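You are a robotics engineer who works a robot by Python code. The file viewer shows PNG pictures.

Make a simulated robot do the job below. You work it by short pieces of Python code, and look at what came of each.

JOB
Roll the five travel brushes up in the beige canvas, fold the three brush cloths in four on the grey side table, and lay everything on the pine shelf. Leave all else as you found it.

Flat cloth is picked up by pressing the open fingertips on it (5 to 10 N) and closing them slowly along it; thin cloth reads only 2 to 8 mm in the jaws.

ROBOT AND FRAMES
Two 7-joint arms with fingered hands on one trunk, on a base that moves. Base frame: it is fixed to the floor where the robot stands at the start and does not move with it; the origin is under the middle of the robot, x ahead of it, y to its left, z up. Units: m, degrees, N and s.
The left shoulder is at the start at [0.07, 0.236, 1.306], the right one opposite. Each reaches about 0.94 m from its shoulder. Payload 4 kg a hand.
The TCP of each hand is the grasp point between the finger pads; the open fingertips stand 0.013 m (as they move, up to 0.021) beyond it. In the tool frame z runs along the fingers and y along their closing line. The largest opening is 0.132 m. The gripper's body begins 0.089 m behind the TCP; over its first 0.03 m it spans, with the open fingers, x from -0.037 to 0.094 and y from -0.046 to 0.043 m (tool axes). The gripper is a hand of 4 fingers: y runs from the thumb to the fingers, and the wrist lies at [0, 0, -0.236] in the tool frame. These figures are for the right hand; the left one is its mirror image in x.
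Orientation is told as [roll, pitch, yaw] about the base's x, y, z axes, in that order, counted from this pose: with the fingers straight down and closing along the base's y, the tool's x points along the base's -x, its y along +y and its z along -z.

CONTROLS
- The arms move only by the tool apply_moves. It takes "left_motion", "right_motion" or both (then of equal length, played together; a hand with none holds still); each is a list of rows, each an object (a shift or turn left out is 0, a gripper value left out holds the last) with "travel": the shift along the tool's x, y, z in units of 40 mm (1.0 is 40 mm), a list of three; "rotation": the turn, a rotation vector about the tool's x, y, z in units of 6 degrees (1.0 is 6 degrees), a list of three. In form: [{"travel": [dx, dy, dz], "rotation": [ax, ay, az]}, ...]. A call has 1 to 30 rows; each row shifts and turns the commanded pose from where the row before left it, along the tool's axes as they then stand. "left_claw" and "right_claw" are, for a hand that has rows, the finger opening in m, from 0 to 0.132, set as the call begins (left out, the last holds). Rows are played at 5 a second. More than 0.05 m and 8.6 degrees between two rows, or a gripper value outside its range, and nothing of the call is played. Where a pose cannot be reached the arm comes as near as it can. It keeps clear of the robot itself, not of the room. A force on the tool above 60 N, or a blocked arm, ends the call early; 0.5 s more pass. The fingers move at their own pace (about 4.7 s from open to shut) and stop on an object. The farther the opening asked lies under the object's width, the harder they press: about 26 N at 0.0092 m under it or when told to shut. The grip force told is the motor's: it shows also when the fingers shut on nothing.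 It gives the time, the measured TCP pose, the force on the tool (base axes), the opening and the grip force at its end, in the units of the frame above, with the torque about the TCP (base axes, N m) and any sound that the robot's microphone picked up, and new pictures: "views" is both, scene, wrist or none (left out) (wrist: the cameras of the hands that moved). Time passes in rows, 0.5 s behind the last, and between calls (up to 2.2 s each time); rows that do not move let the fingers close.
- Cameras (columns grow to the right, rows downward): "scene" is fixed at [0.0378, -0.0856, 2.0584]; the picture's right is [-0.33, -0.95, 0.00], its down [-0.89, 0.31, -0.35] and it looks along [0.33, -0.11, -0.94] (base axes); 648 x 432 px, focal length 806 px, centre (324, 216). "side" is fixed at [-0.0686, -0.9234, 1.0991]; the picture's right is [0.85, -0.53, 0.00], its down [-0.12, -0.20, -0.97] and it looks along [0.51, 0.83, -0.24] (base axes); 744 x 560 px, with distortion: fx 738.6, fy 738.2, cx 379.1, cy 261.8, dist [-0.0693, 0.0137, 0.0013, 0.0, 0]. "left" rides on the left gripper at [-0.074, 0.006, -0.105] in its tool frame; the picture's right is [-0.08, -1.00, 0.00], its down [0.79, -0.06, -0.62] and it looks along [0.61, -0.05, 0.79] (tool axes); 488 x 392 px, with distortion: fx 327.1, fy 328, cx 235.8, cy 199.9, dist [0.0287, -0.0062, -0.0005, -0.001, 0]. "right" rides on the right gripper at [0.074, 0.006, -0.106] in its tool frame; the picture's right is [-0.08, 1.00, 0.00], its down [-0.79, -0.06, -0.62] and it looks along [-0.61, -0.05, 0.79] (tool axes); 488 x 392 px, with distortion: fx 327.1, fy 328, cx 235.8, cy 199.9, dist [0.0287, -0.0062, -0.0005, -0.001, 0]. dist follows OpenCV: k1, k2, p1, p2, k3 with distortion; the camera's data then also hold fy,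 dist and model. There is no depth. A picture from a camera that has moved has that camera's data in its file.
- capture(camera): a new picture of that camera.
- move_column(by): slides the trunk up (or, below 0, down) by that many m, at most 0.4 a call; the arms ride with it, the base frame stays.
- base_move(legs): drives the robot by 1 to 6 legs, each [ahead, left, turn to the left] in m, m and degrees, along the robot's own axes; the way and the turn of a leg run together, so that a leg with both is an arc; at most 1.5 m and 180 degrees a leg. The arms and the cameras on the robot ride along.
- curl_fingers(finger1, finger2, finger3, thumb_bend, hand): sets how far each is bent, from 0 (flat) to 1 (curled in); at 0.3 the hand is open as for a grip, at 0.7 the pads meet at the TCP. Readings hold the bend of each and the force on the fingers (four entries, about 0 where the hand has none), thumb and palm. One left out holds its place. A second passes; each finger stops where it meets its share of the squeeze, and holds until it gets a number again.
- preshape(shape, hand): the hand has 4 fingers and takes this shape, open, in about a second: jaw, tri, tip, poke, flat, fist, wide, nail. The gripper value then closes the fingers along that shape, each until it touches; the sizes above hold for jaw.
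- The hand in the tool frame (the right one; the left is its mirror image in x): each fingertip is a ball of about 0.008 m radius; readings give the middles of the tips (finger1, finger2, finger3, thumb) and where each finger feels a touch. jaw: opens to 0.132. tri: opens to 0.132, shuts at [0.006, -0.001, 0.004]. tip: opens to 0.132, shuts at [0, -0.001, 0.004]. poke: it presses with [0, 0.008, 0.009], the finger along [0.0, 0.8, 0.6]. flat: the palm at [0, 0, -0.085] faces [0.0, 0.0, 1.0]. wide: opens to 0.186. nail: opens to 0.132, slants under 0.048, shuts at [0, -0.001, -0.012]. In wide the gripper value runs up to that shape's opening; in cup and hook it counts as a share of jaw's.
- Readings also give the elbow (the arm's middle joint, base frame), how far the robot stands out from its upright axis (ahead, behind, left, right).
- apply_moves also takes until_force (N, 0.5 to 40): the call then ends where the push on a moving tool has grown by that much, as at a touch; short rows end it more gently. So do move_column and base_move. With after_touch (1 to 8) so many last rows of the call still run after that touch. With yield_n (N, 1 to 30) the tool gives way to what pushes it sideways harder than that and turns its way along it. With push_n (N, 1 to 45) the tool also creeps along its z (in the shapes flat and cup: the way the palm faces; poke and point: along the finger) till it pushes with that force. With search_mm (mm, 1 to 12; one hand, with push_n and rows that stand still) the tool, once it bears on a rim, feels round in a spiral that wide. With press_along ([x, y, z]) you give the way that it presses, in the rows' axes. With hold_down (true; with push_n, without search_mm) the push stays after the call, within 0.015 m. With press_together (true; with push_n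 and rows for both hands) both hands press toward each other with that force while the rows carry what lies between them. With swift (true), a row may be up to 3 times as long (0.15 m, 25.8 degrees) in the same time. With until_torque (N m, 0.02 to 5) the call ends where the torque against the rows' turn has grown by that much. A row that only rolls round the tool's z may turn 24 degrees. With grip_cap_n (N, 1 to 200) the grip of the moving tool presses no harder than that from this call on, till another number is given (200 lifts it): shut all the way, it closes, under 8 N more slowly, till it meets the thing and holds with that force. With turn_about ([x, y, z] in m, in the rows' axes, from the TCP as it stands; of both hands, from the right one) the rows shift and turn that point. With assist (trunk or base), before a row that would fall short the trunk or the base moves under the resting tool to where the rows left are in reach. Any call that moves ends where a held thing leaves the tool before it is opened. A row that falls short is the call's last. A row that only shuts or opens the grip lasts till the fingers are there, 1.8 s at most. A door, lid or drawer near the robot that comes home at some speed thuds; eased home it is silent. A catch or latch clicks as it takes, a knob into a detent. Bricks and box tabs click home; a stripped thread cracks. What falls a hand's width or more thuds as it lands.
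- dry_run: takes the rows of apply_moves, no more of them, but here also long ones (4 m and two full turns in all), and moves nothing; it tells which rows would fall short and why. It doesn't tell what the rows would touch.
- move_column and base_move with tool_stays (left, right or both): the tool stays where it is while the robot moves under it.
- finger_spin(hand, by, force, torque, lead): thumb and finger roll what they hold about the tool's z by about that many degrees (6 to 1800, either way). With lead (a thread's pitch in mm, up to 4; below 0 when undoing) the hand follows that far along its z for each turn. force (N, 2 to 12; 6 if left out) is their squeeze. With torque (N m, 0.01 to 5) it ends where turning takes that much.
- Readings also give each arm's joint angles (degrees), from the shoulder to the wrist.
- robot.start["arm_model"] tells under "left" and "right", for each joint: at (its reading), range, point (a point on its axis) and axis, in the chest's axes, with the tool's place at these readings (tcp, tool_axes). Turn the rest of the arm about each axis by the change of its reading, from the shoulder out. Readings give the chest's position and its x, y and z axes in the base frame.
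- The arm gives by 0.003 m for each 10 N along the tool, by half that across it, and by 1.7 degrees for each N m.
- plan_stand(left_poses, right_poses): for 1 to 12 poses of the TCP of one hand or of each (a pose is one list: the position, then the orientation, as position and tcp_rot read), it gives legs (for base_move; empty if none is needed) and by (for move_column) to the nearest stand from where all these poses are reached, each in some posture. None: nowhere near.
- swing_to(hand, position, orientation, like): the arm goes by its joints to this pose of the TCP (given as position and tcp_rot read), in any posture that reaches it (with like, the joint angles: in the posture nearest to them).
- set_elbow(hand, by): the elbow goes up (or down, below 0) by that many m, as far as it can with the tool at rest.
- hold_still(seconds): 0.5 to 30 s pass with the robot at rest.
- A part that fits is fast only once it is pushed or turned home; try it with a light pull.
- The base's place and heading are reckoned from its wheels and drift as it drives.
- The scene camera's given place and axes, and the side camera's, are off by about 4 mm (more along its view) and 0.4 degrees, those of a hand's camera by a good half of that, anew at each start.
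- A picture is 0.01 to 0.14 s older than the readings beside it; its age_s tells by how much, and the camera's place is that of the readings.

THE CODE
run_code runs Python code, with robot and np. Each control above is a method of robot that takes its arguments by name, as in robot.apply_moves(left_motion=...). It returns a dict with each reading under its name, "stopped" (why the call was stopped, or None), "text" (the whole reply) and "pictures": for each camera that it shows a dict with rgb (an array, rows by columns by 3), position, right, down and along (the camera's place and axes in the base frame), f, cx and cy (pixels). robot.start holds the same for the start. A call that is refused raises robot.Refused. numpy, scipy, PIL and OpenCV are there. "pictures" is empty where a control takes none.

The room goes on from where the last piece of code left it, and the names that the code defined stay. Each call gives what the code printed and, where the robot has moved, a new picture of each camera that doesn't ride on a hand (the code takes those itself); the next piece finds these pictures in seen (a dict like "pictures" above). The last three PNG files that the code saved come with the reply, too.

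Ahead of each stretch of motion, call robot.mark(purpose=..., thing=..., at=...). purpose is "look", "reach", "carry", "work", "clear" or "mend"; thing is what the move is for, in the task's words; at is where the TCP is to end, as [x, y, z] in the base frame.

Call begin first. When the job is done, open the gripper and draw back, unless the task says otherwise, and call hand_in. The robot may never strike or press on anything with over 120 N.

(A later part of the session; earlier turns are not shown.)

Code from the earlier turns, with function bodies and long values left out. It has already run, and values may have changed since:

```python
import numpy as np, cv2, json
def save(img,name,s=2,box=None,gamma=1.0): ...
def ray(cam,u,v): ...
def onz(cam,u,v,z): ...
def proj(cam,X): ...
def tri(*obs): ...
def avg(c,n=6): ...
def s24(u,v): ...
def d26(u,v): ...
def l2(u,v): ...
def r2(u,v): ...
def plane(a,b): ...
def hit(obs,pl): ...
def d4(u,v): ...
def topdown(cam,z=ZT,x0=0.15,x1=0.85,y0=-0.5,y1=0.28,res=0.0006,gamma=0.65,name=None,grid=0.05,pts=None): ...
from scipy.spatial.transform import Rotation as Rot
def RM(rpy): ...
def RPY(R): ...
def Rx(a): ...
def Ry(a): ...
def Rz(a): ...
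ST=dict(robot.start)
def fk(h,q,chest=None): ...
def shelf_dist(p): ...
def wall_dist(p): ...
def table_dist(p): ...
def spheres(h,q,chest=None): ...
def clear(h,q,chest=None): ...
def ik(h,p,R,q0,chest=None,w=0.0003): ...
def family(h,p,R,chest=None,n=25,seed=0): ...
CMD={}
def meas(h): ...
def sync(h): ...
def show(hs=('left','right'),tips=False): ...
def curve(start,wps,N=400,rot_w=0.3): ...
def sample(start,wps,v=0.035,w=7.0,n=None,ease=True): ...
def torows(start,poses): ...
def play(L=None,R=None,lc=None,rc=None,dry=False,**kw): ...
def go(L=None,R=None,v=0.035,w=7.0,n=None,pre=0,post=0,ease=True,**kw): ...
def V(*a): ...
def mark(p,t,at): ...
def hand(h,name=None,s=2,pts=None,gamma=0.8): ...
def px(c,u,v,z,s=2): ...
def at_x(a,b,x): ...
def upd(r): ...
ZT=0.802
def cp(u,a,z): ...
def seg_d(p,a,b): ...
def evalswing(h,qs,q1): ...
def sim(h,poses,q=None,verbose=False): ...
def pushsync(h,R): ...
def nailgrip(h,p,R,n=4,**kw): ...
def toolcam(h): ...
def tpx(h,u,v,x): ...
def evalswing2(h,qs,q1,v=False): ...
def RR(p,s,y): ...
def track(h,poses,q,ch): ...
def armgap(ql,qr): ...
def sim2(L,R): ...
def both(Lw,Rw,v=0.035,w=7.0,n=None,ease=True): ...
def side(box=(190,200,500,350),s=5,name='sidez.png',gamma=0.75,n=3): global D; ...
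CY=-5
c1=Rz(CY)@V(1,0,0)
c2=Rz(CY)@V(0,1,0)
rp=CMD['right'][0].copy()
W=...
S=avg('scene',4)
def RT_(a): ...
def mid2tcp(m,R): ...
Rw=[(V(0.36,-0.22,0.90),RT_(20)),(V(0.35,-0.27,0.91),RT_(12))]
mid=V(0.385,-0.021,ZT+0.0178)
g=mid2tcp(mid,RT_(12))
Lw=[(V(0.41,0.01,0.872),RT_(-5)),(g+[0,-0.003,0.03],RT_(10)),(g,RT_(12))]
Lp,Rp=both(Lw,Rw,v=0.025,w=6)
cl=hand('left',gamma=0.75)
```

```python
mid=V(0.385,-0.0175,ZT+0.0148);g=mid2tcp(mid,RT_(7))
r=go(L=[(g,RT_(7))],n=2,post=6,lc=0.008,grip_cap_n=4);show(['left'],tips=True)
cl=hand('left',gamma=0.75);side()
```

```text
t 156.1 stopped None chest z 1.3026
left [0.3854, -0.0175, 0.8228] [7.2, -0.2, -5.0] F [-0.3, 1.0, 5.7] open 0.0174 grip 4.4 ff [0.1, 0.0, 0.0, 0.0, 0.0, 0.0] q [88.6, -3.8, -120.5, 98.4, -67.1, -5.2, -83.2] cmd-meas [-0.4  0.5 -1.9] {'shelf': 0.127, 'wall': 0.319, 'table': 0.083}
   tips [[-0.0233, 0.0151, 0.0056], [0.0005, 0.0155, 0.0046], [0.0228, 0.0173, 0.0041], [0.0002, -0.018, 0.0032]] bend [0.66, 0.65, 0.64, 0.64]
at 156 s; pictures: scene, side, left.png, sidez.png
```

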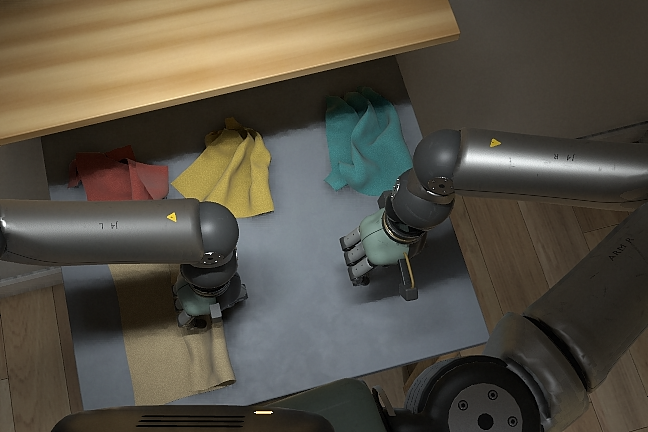

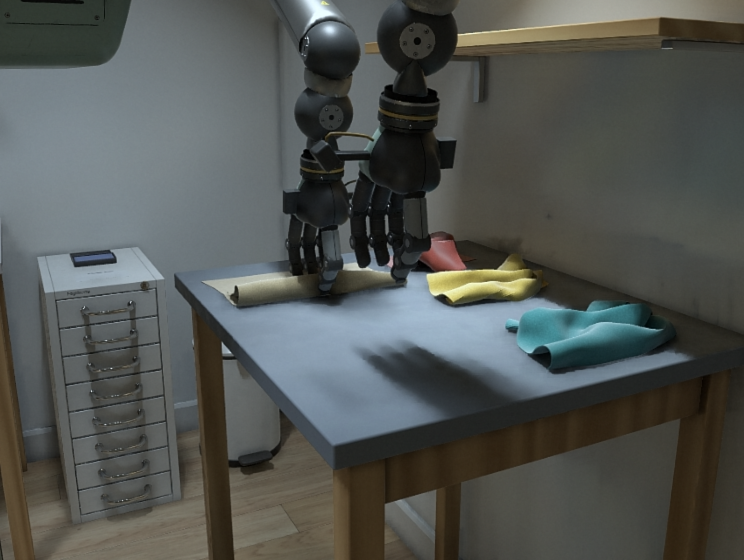

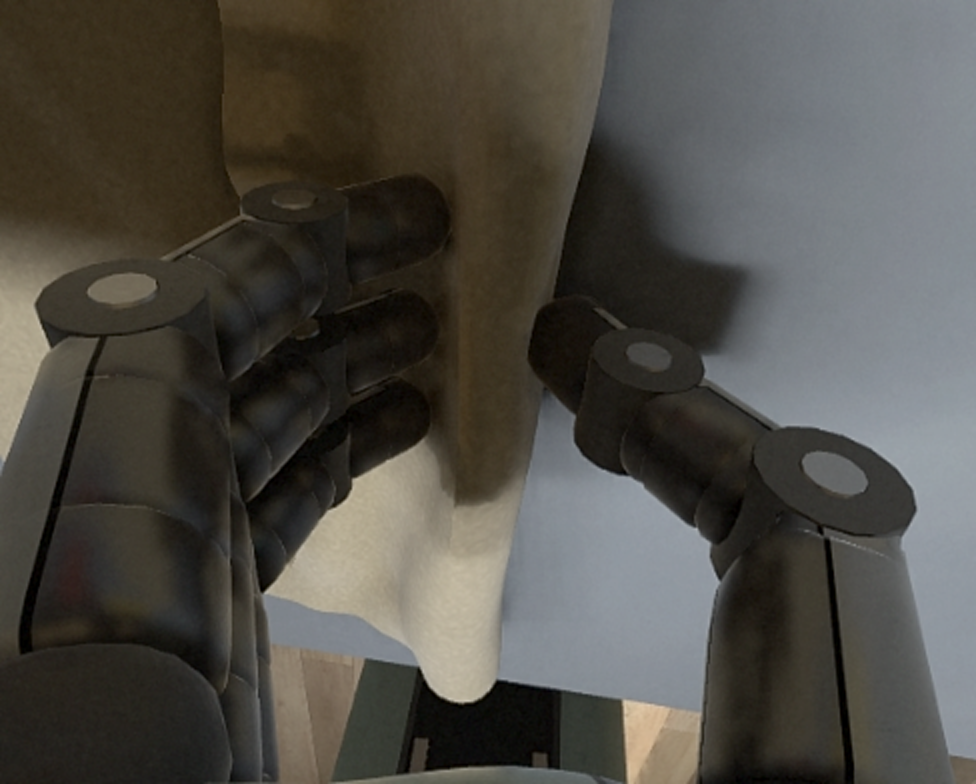

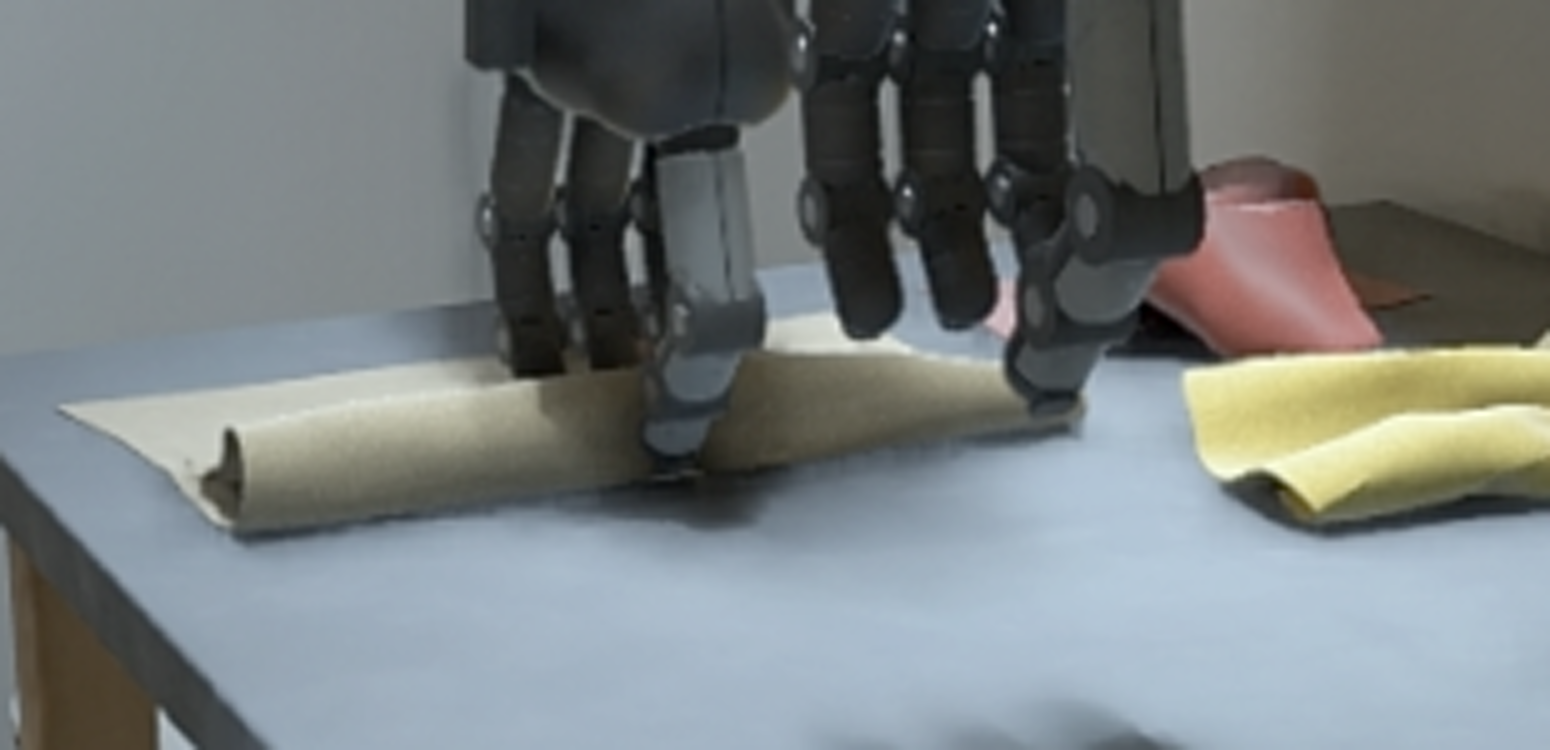

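```python
def rollpath(p0,R0_,piv,r,phi,n,lift=0.0):
    out=[]
    for i in range(1,n+1):
        t=i/n;t=t*t*(3-2*t)*0.5+t*0.5;a=phi*t
        Q=Rot.from_rotvec(-c1*np.radians(a)).as_matrix()
        out.append((piv+c2*r*np.radians(a)+Q@(p0-piv)+[0,0,lift*min(1,3*t)],Q@R0_))
    return out
mark('work','roll the brushes up in the beige canvas',[0.387,0.015,0.828])
p0=meas('left')[0];piv=V(0.386,-0.003,ZT+0.0058)
ps=rollpath(p0,CMD['left'][1],piv,0.006,55,10,lift=0.0005)
print(ps[-1][0],RPY(ps[-1][1]))
r=play(ps);show(['left'],tips=True)
cl=hand('left',gamma=0.75);side()
```

```text
[0.38751168 0.00663658 0.82877899] [-48.   0.  -5.]
t 158.7 stopped None chest z 1.3035
left [0.3878, 0.0074, 0.8284] [-47.7, 0.1, -5.0] F [0.1, 1.2, 1.8] open 0.0147 grip 4.1 ff [0.0, 0.1, 0.0, 0.0, 0.0, 0.1] q [74.4, 42.6, -121.6, 109.1, -14.0, 5.8, -129.9] cmd-meas [-0.3 -0.8  0.4] {'shelf': 0.172, 'wall': 0.317, 'table': 0.054}
   tips [[-0.0235, 0.0136, 0.0051], [0.0002, 0.0143, 0.0054], [0.0235, 0.0141, 0.0046], [-0.0004, -0.0164, 0.0027]] bend [0.67, 0.67, 0.66, 0.65]
at 159 s; pictures: scene, side, left.png, sidez.png
```

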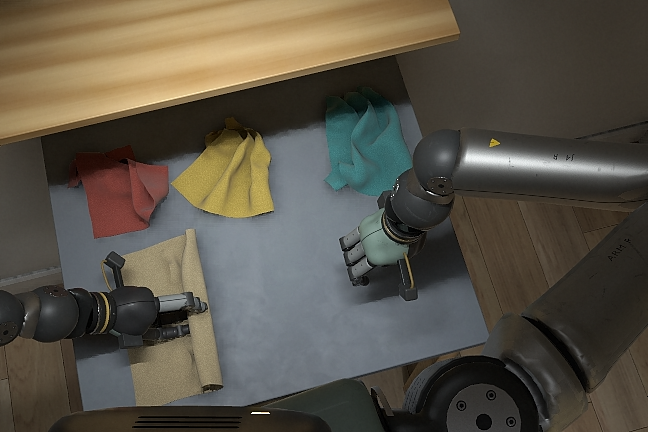

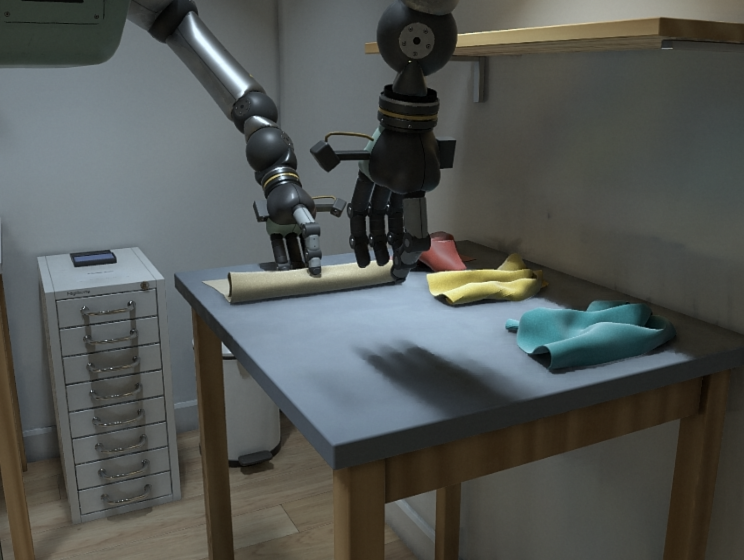

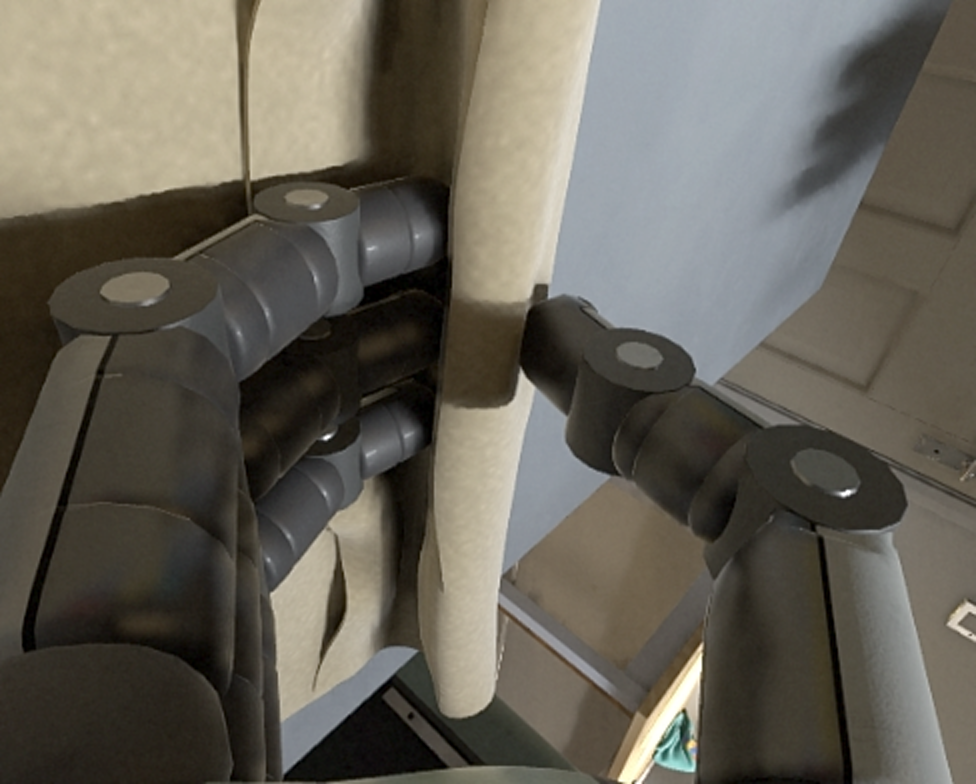

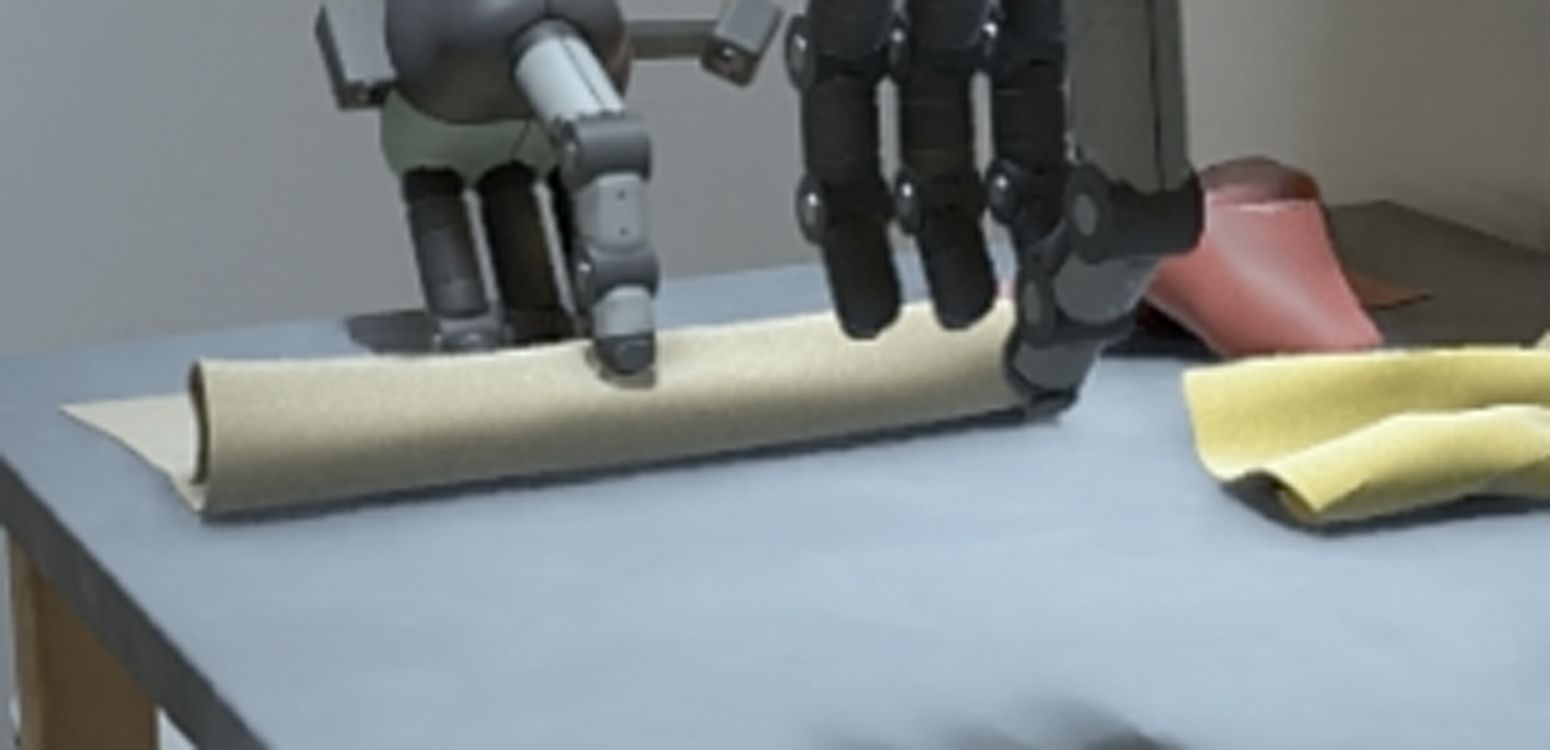

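```python
def thumb_pose(y,h,tilt,op,x=0.386):
    R=RT_(tilt);tp=V(0,-(op/2+0.0095),0.0035)
    c=V(x,0,0)+c2*y/c2[1]+[0,0,ZT+h]
    return (c-R@tp,R)
def tipsw(h):
    p,R=meas(h);return (p+np.array(ST[h+'_fingertips'])@R.T-[0,0,ZT]).round(4)
print(tipsw('left'))
r=go(L=[(CMD['left'][0]+0.012*c2+[0,0,0.0008],None)],n=3);show(['left']);print(tipsw('left'))
cl=hand('left',gamma=0.75,name='l1.png')
ty=tipsw('left')[3]
ops=[0.019,0.0245,0.03,0.0355,0.04,0.04,0.04]
tl=[-43,-36,-29,-23,-18,-15,-14]
ys=ty[1]+np.array([0.002,0.005,0.008,0.011,0.014,0.016,0.017]);hs=ty[2]-np.array([0,0.0005,0.0015,0.0025,0.004,0.005,0.0055])
ps=[thumb_pose(y,h,a,o) for y,h,a,o in zip(ys,hs,tl,ops)]
for (p,R),o in zip(ps,ops): print((p+R@V(0,o/2+0.0075,0.005)-[0,0,ZT]).round(4))
r=play(ps,lc=0.04);show(['left']);print(tipsw('left'))
cl=hand('left',gamma=0.75);side()
```

```text
[[ 0.4117  0.0107  0.0129]
 [ 0.3881  0.013   0.0122]
 [ 0.3649  0.0155  0.0129]
 [ 0.3871 -0.0056  0.0367]]
t 159.9 stopped None chest z 1.3035
left [0.3885, 0.0191, 0.8294] [-47.7, 0.0, -5.0] F [0.5, 0.6, 0.0] open 0.0141 grip 3.6 ff [0.0, 0.0, 0.1, 0.0, 0.0, 0.0] q [74.8, 44.3, -121.9, 109.4, -14.2, 6.9, -130.8] cmd-meas [ 0.1 -0.5  0.2] {'shelf': 0.175, 'wall': 0.316, 'table': 0.055}
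[[0.4124 0.0224 0.0139]
 [0.3888 0.0247 0.0132]
 [0.3659 0.0279 0.0126]
 [0.3878 0.0061 0.0377]]
[0.3889 0.0333 0.0121]
[0.3898 0.0437 0.0116]
[0.3908 0.0543 0.0121]
[0.3917 0.0647 0.0133]
[0.3924 0.0736 0.0147]
[0.3927 0.0766 0.0165]
[0.3928 0.0778 0.017 ]
t 162.0 stopped None chest z 1.3045
left [0.3909, 0.0528, 0.8302] [-13.8, 0.1, -4.8] F [0.1, 0.6, -0.2] open 0.0402 grip 0.0 ff [0.0, 0.0, 0.0, 0.0, 0.0, 0.0] q [88.7, 27.3, -123.0, 115.0, -45.5, -11.7, -103.9] cmd-meas [-0.3 -0.3  0.3] {'shelf': 0.121, 'wall': 0.318, 'table': 0.088}
[[0.4162 0.0766 0.0161]
 [0.3929 0.079  0.0161]
 [0.3703 0.0804 0.0168]
 [0.3883 0.0231 0.0312]]
at 162 s; pictures: scene, side, l1.png, left.png, sidez.png
```

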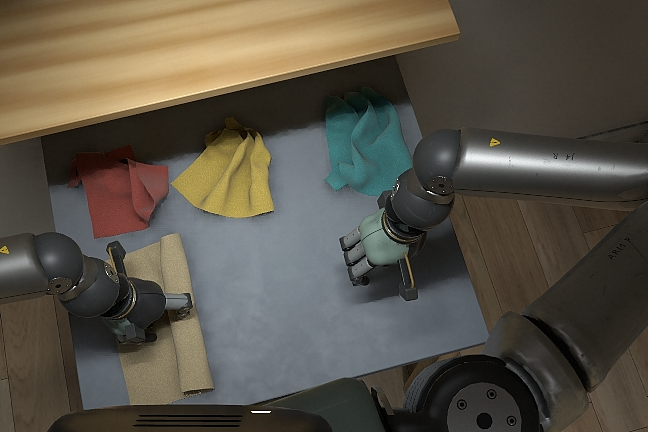

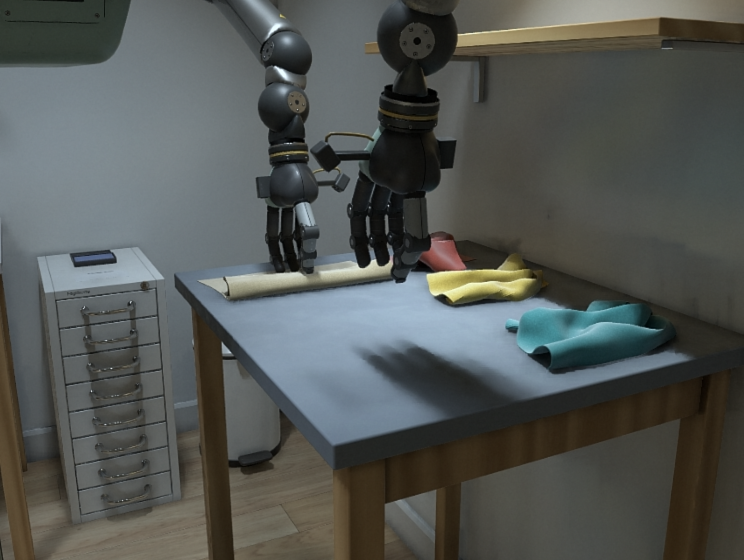

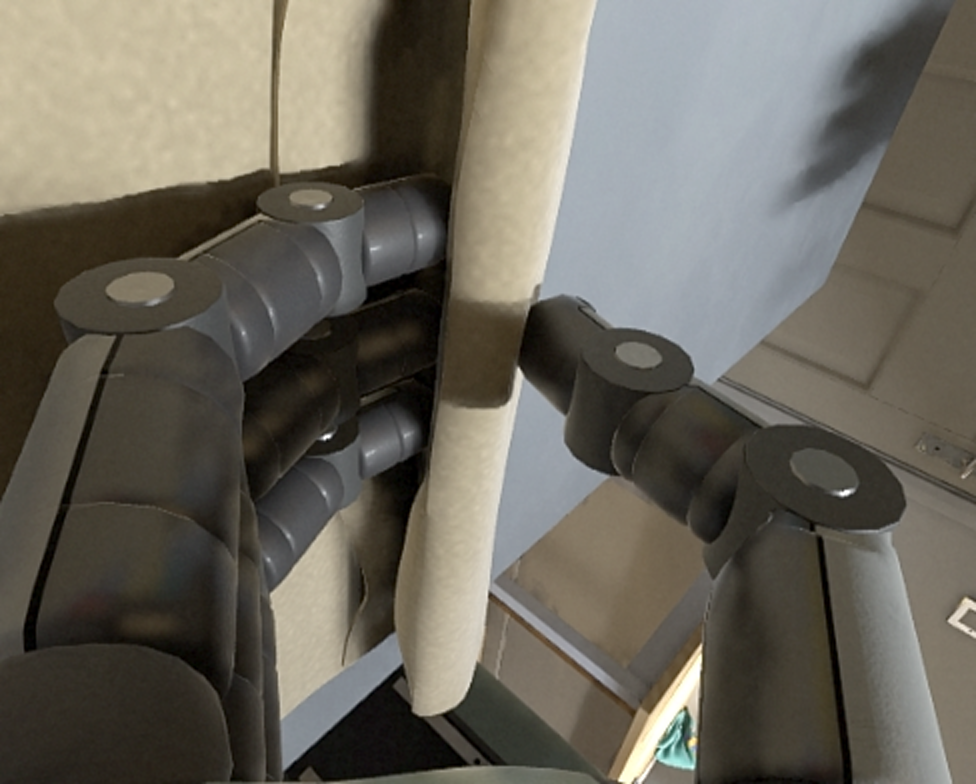

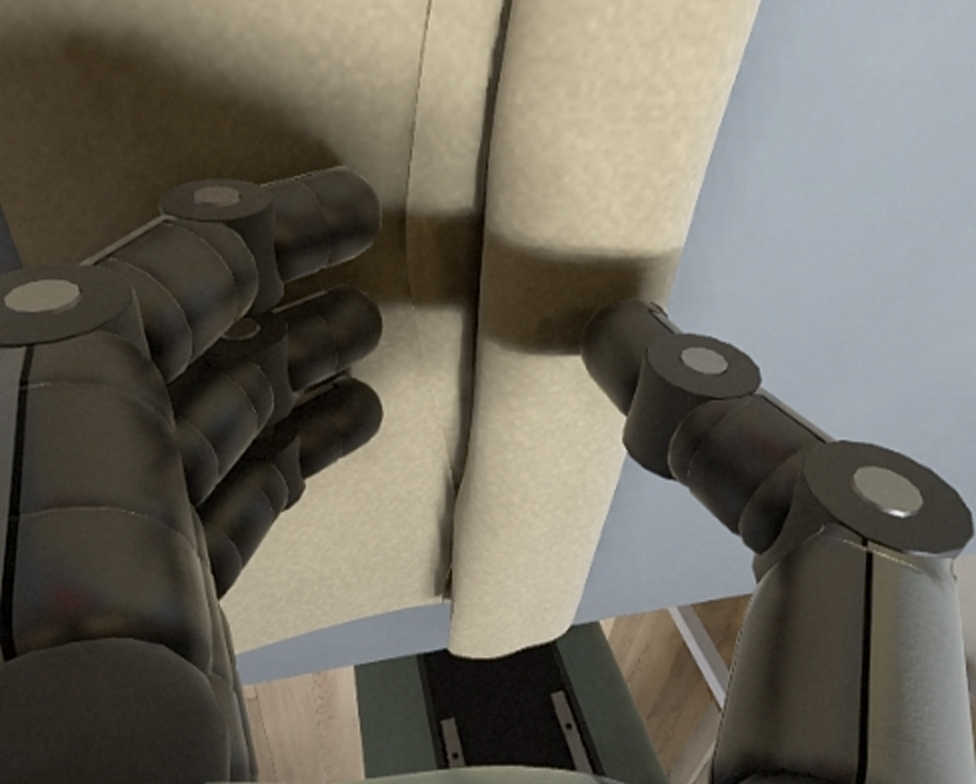

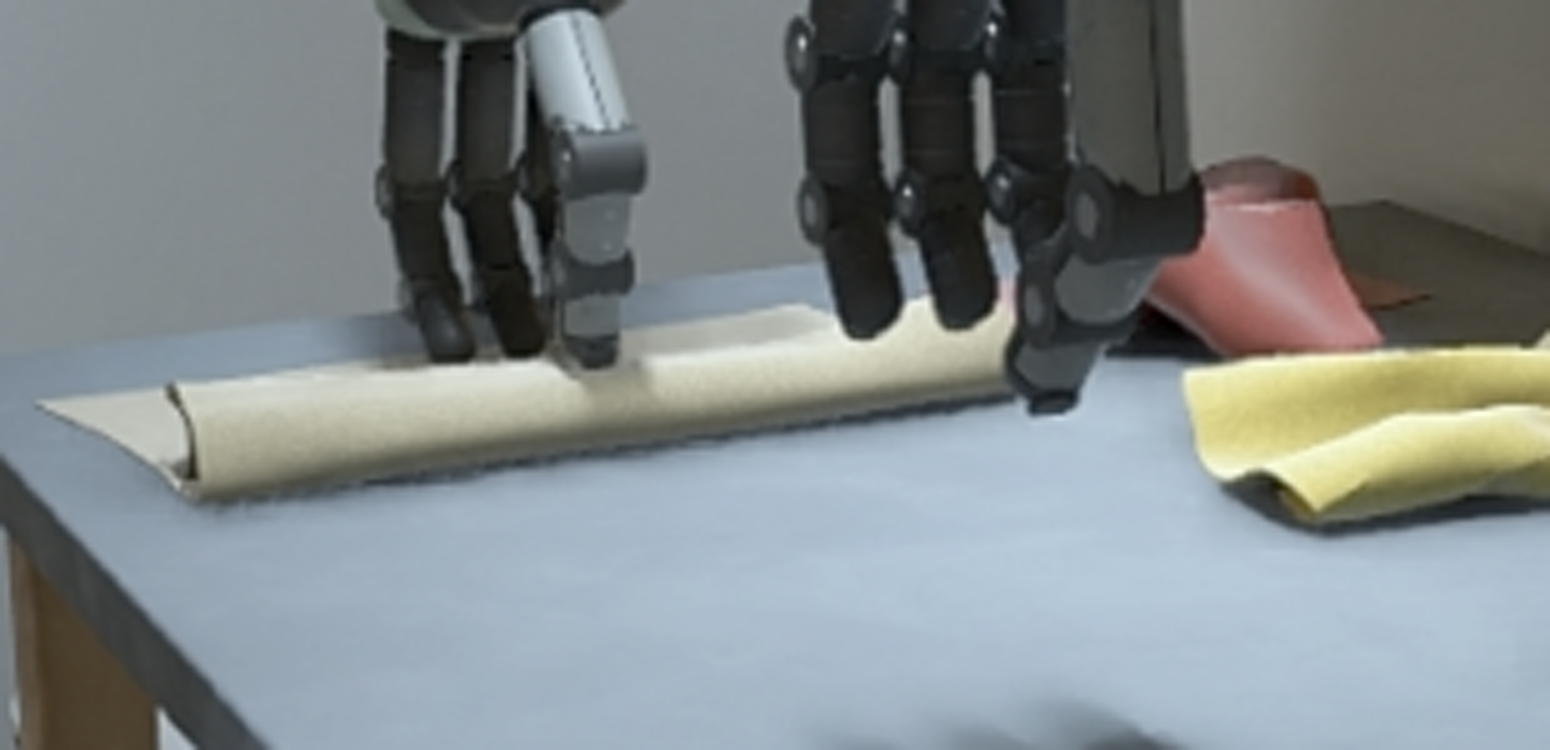

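```python
print('front',px(cl,508,20,0.81),px(cl,485,230,0.81),px(cl,470,420,0.81),px(cl,450,650,0.81))
print('rear',px(cl,755,20,0.815),px(cl,692,230,0.815),px(cl,612,470,0.815),px(cl,573,625,0.815))
print('flap edge',px(cl,428,20,0.804),px(cl,408,260,0.804))
S=avg('scene',4);topdown(S,z=0.812,name='top.png',x0=0.22,x1=0.56,y0=-0.08,y1=0.24,res=0.0003,grid=0.02);
```

```text
front [0.4458 0.0409 0.81  ] [0.4089 0.0445 0.81  ] [0.3584 0.048  0.81  ] [0.2537 0.0557 0.81  ]
rear [ 0.4445 -0.0027  0.815 ] [4.06e-01 3.00e-04 8.15e-01] [0.3359 0.0085 0.815 ] [0.2604 0.0126 0.815 ]
flap edge [0.4454 0.0534 0.804 ] [0.4011 0.0599 0.804 ]
at 162 s; pictures: top.png
```

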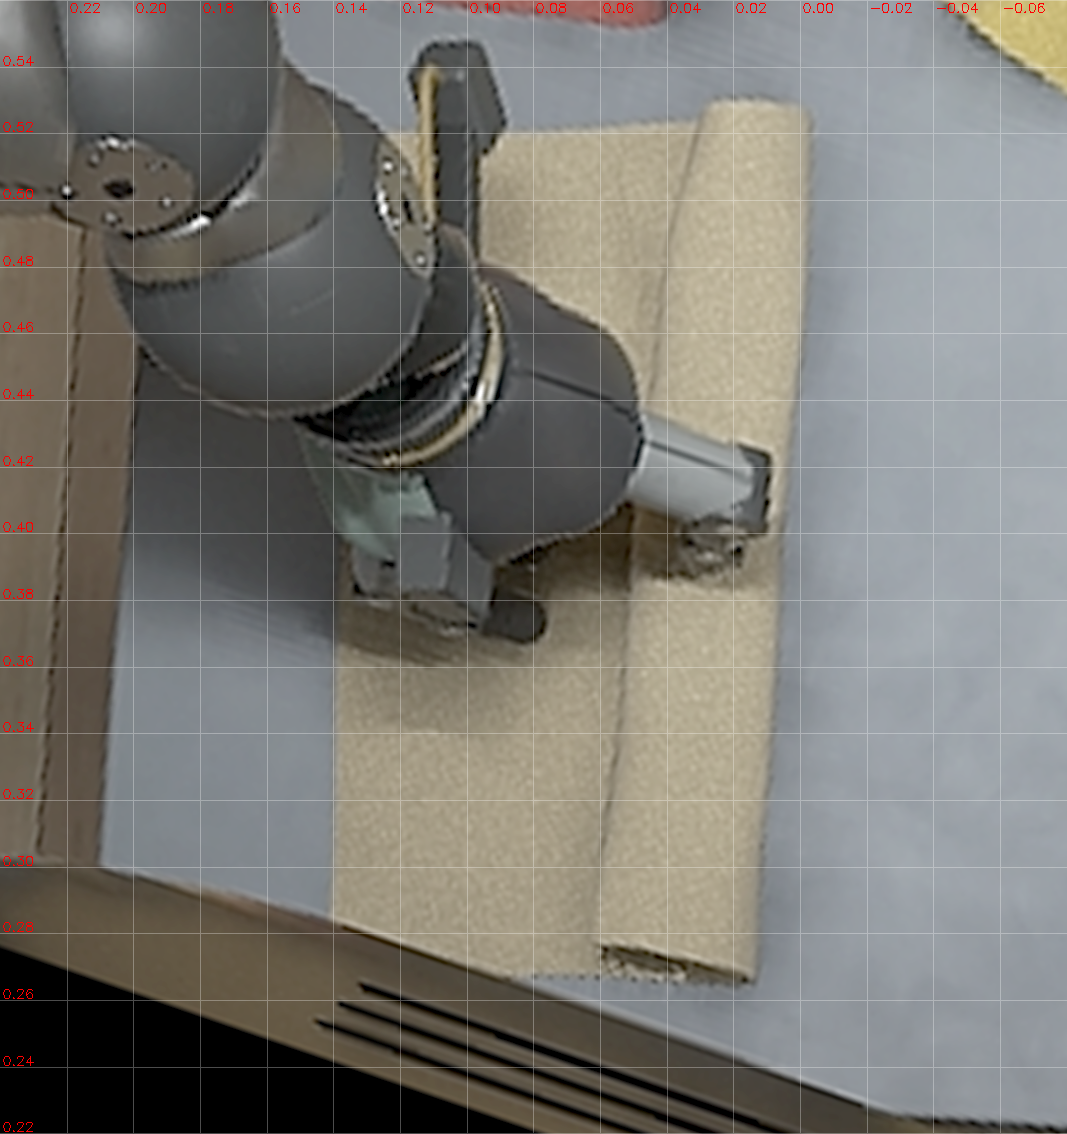

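```python
mark('work','roll the brushes up in the beige canvas',[0.39,0.09,0.83])
mid=V(0.386,0.0235,ZT+0.0150);g=mid2tcp(mid,RT_(7))
Lw=[(V(0.389,0.045,0.845),RT_(-4)),(g+[0,0.001,0.018],RT_(6)),(g,RT_(7))]
r=go(L=Lw,n=7,lc=0.054);show(['left']);print(tipsw('left'))
cl=hand('left',gamma=0.75,name='l1.png')
r=go(L=[(g+[0,0,-0.0007],RT_(7))],n=1,post=7,lc=0.012,grip_cap_n=4);show(['left']);print(tipsw('left'))
cl=hand('left',gamma=0.75);side()
```

```text
t 163.7 stopped None chest z 1.3045
left [0.3863, 0.0244, 0.8209] [6.8, 0.0, -4.8] F [-0.8, 0.6, -0.6] open 0.0537 grip 0.2 ff [0.0, 0.0, 0.0, 0.0, 0.0, 0.1] q [89.2, 2.6, -122.3, 103.9, -65.4, -7.8, -84.7] cmd-meas [-0.3 -0.4  0.2] {'shelf': 0.125, 'wall': 0.321, 'table': 0.081}
[[ 0.4129  0.0572  0.0183]
 [ 0.3896  0.0597  0.0177]
 [ 0.3665  0.0612  0.0186]
 [ 0.3833 -0.0122  0.0107]]
t 166.1 stopped None chest z 1.3045
left [0.386, 0.0242, 0.8216] [6.8, -0.1, -4.8] F [-1.1, 1.2, 4.5] open 0.0228 grip 4.3 ff [0.2, 0.1, 0.1, 0.0, 0.1, 0.1] q [89.2, 2.6, -122.2, 103.9, -65.5, -7.9, -84.6] cmd-meas [ 0.  -0.2 -1.2] {'shelf': 0.126, 'wall': 0.321, 'table': 0.082}
[[0.4109 0.0434 0.0158]
 [0.3887 0.0453 0.0167]
 [0.3644 0.0468 0.0174]
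 [0.3842 0.0041 0.0135]]
at 166 s; pictures: scene, side, l1.png, left.png, sidez.png
```

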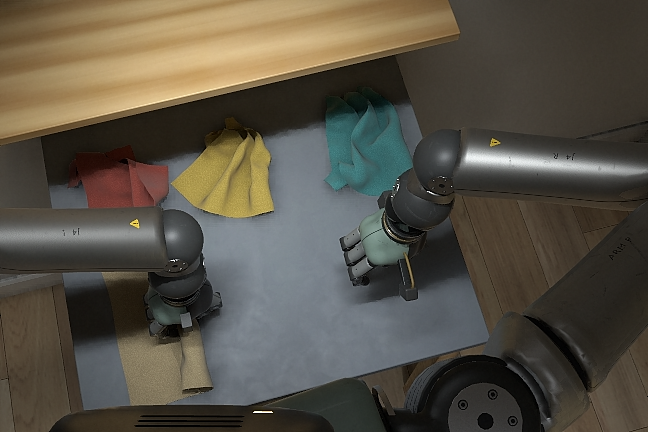

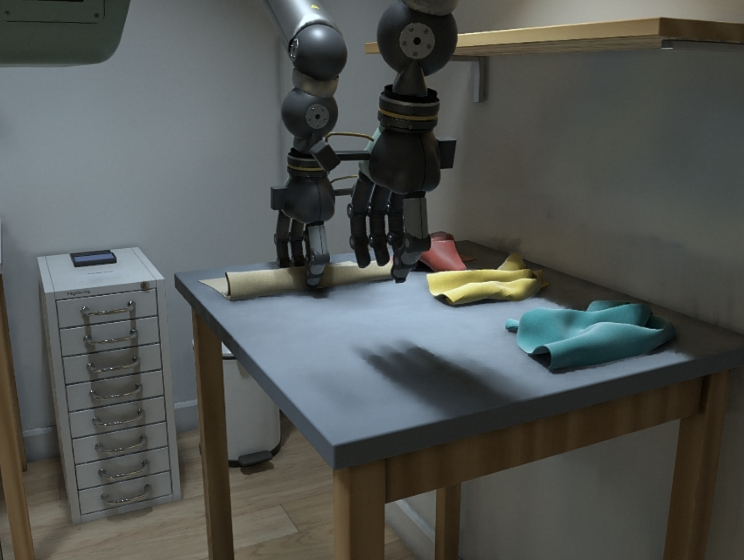

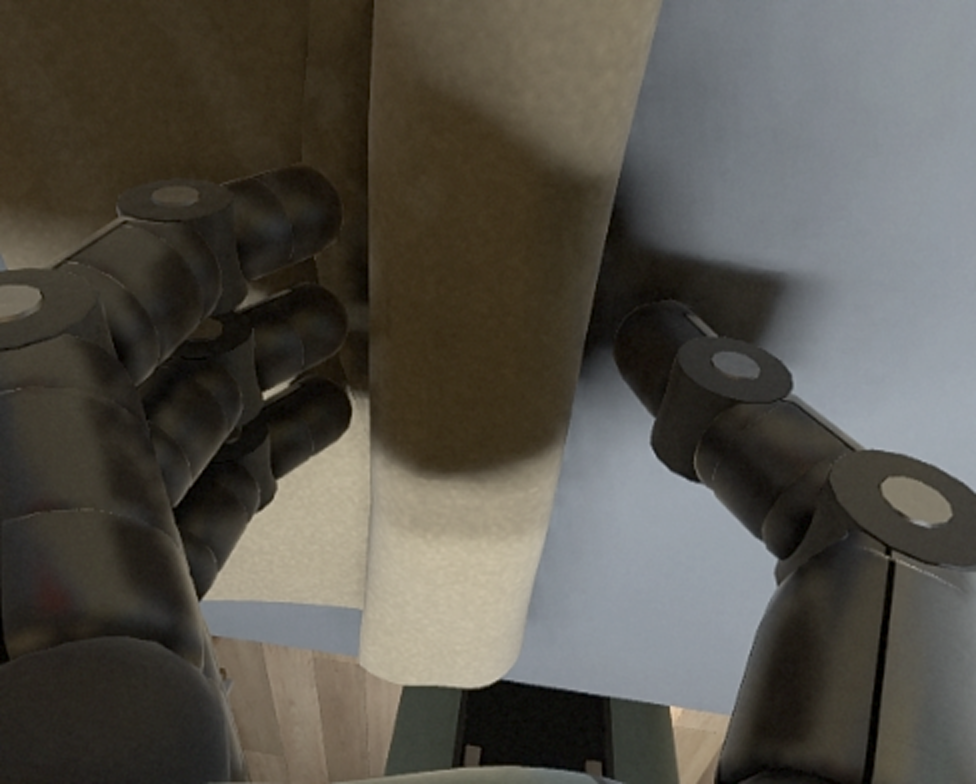

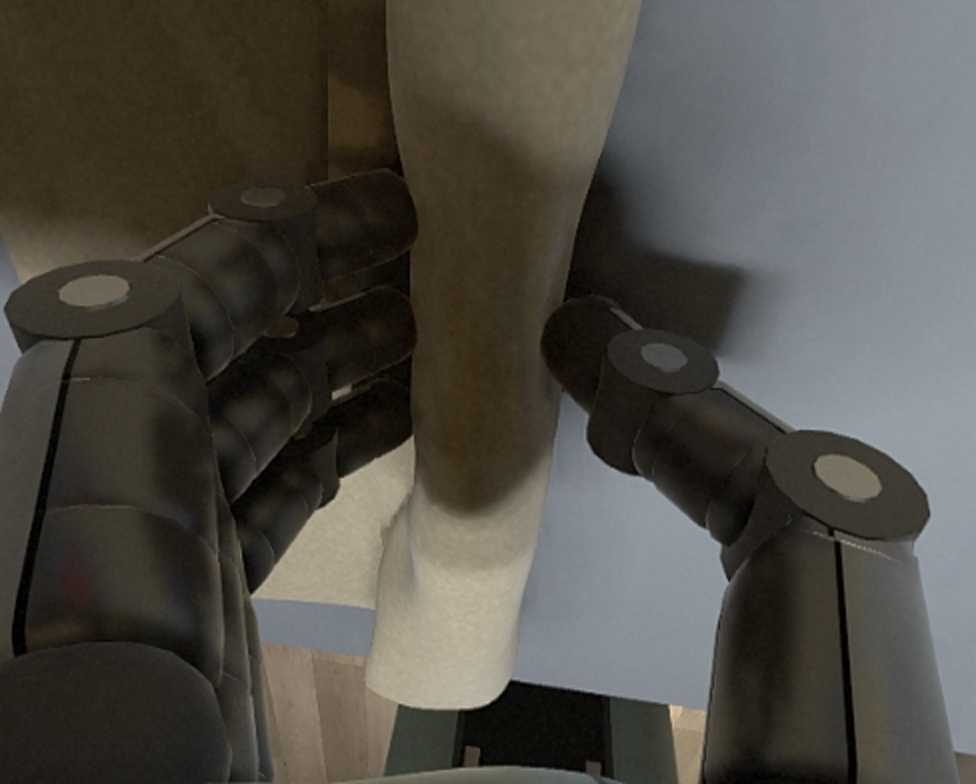

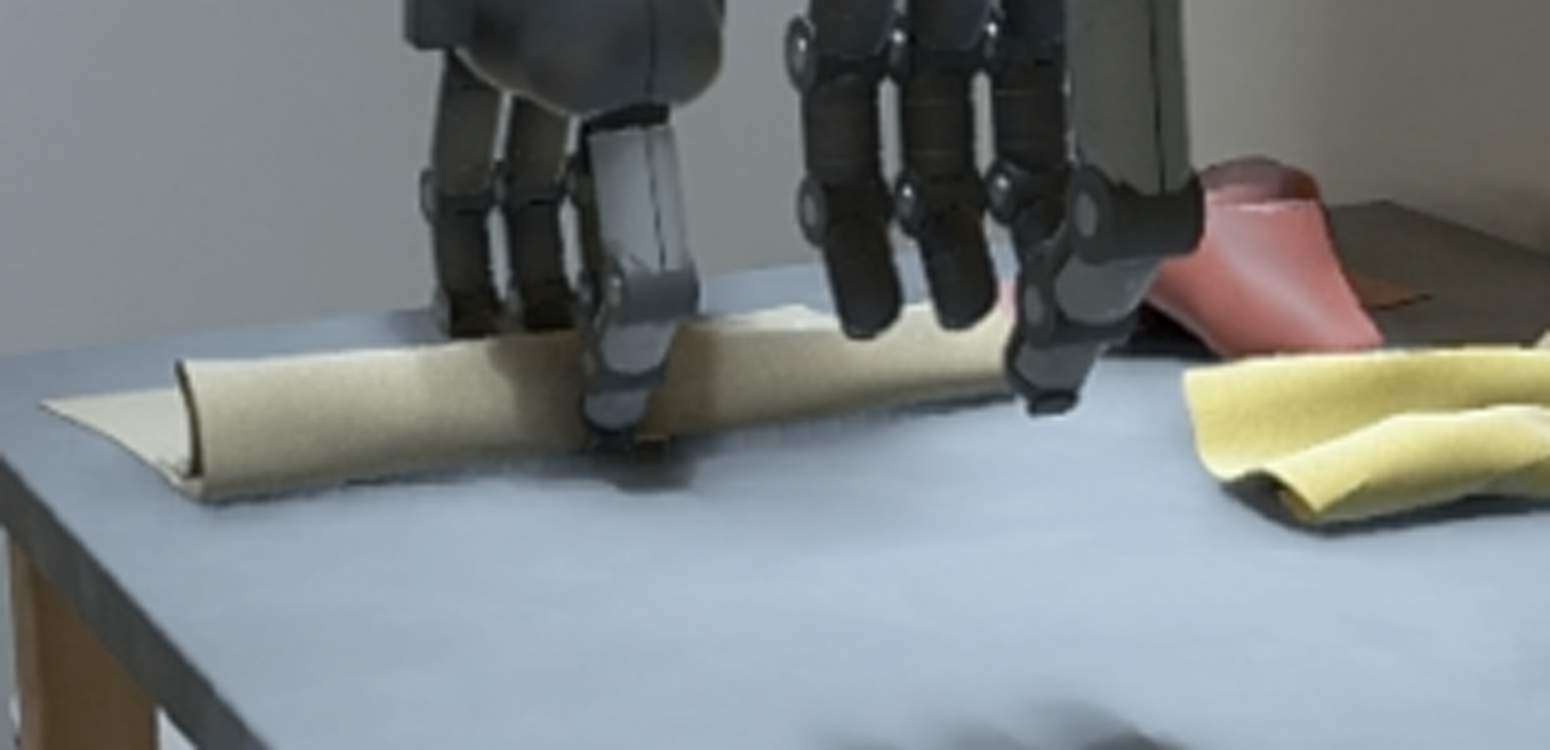

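```python
def finger_roll(dy,h1,t1,n=10):
    p,R=meas('left');f=np.array(ST['left_fingertips'][1]);f[0]=0;F0=p+R@f;t0=ST['left_tcp_rot'][0];out=[]
    for i in range(1,n+1):
        t=i/n;t=t*t*(3-2*t)*0.5+t*0.5
        Rn=RT_(t0+(t1-t0)*t);F=F0+c2*dy*(0.6*t+0.4*t*t);F[2]=F0[2]+(ZT+h1-F0[2])*t
        out.append((F-Rn@f,Rn))
    return out
ps=finger_roll(0.020,0.0138,-48,11)
r=play(ps);show(['left']);print(tipsw('left'))
cl=hand('left',gamma=0.75);side()
```

```text
t 168.2 stopped stopped in row 9 (left hand): the held thing left the tool; the commanded pose is now the measured one chest z 1.3031
left [0.3881, 0.0505, 0.8331] [-39.5, -0.2, -5.0] F [0.2, 1.0, 0.4] open 0.015 grip 0.1 ff [0.1, 0.0, 0.0, 0.1, 0.0, 0.1] q [80.5, 45.6, -123.9, 113.6, -21.2, 1.5, -127.9] cmd-meas [0. 0. 0.] {'shelf': 0.163, 'wall': 0.32, 'table': 0.069}
[[0.4112 0.0575 0.0166]
 [0.3882 0.0604 0.0165]
 [0.3648 0.0615 0.018 ]
 [0.387  0.0366 0.0395]]
at 168 s; pictures: scene, side, left.png, sidez.png
```

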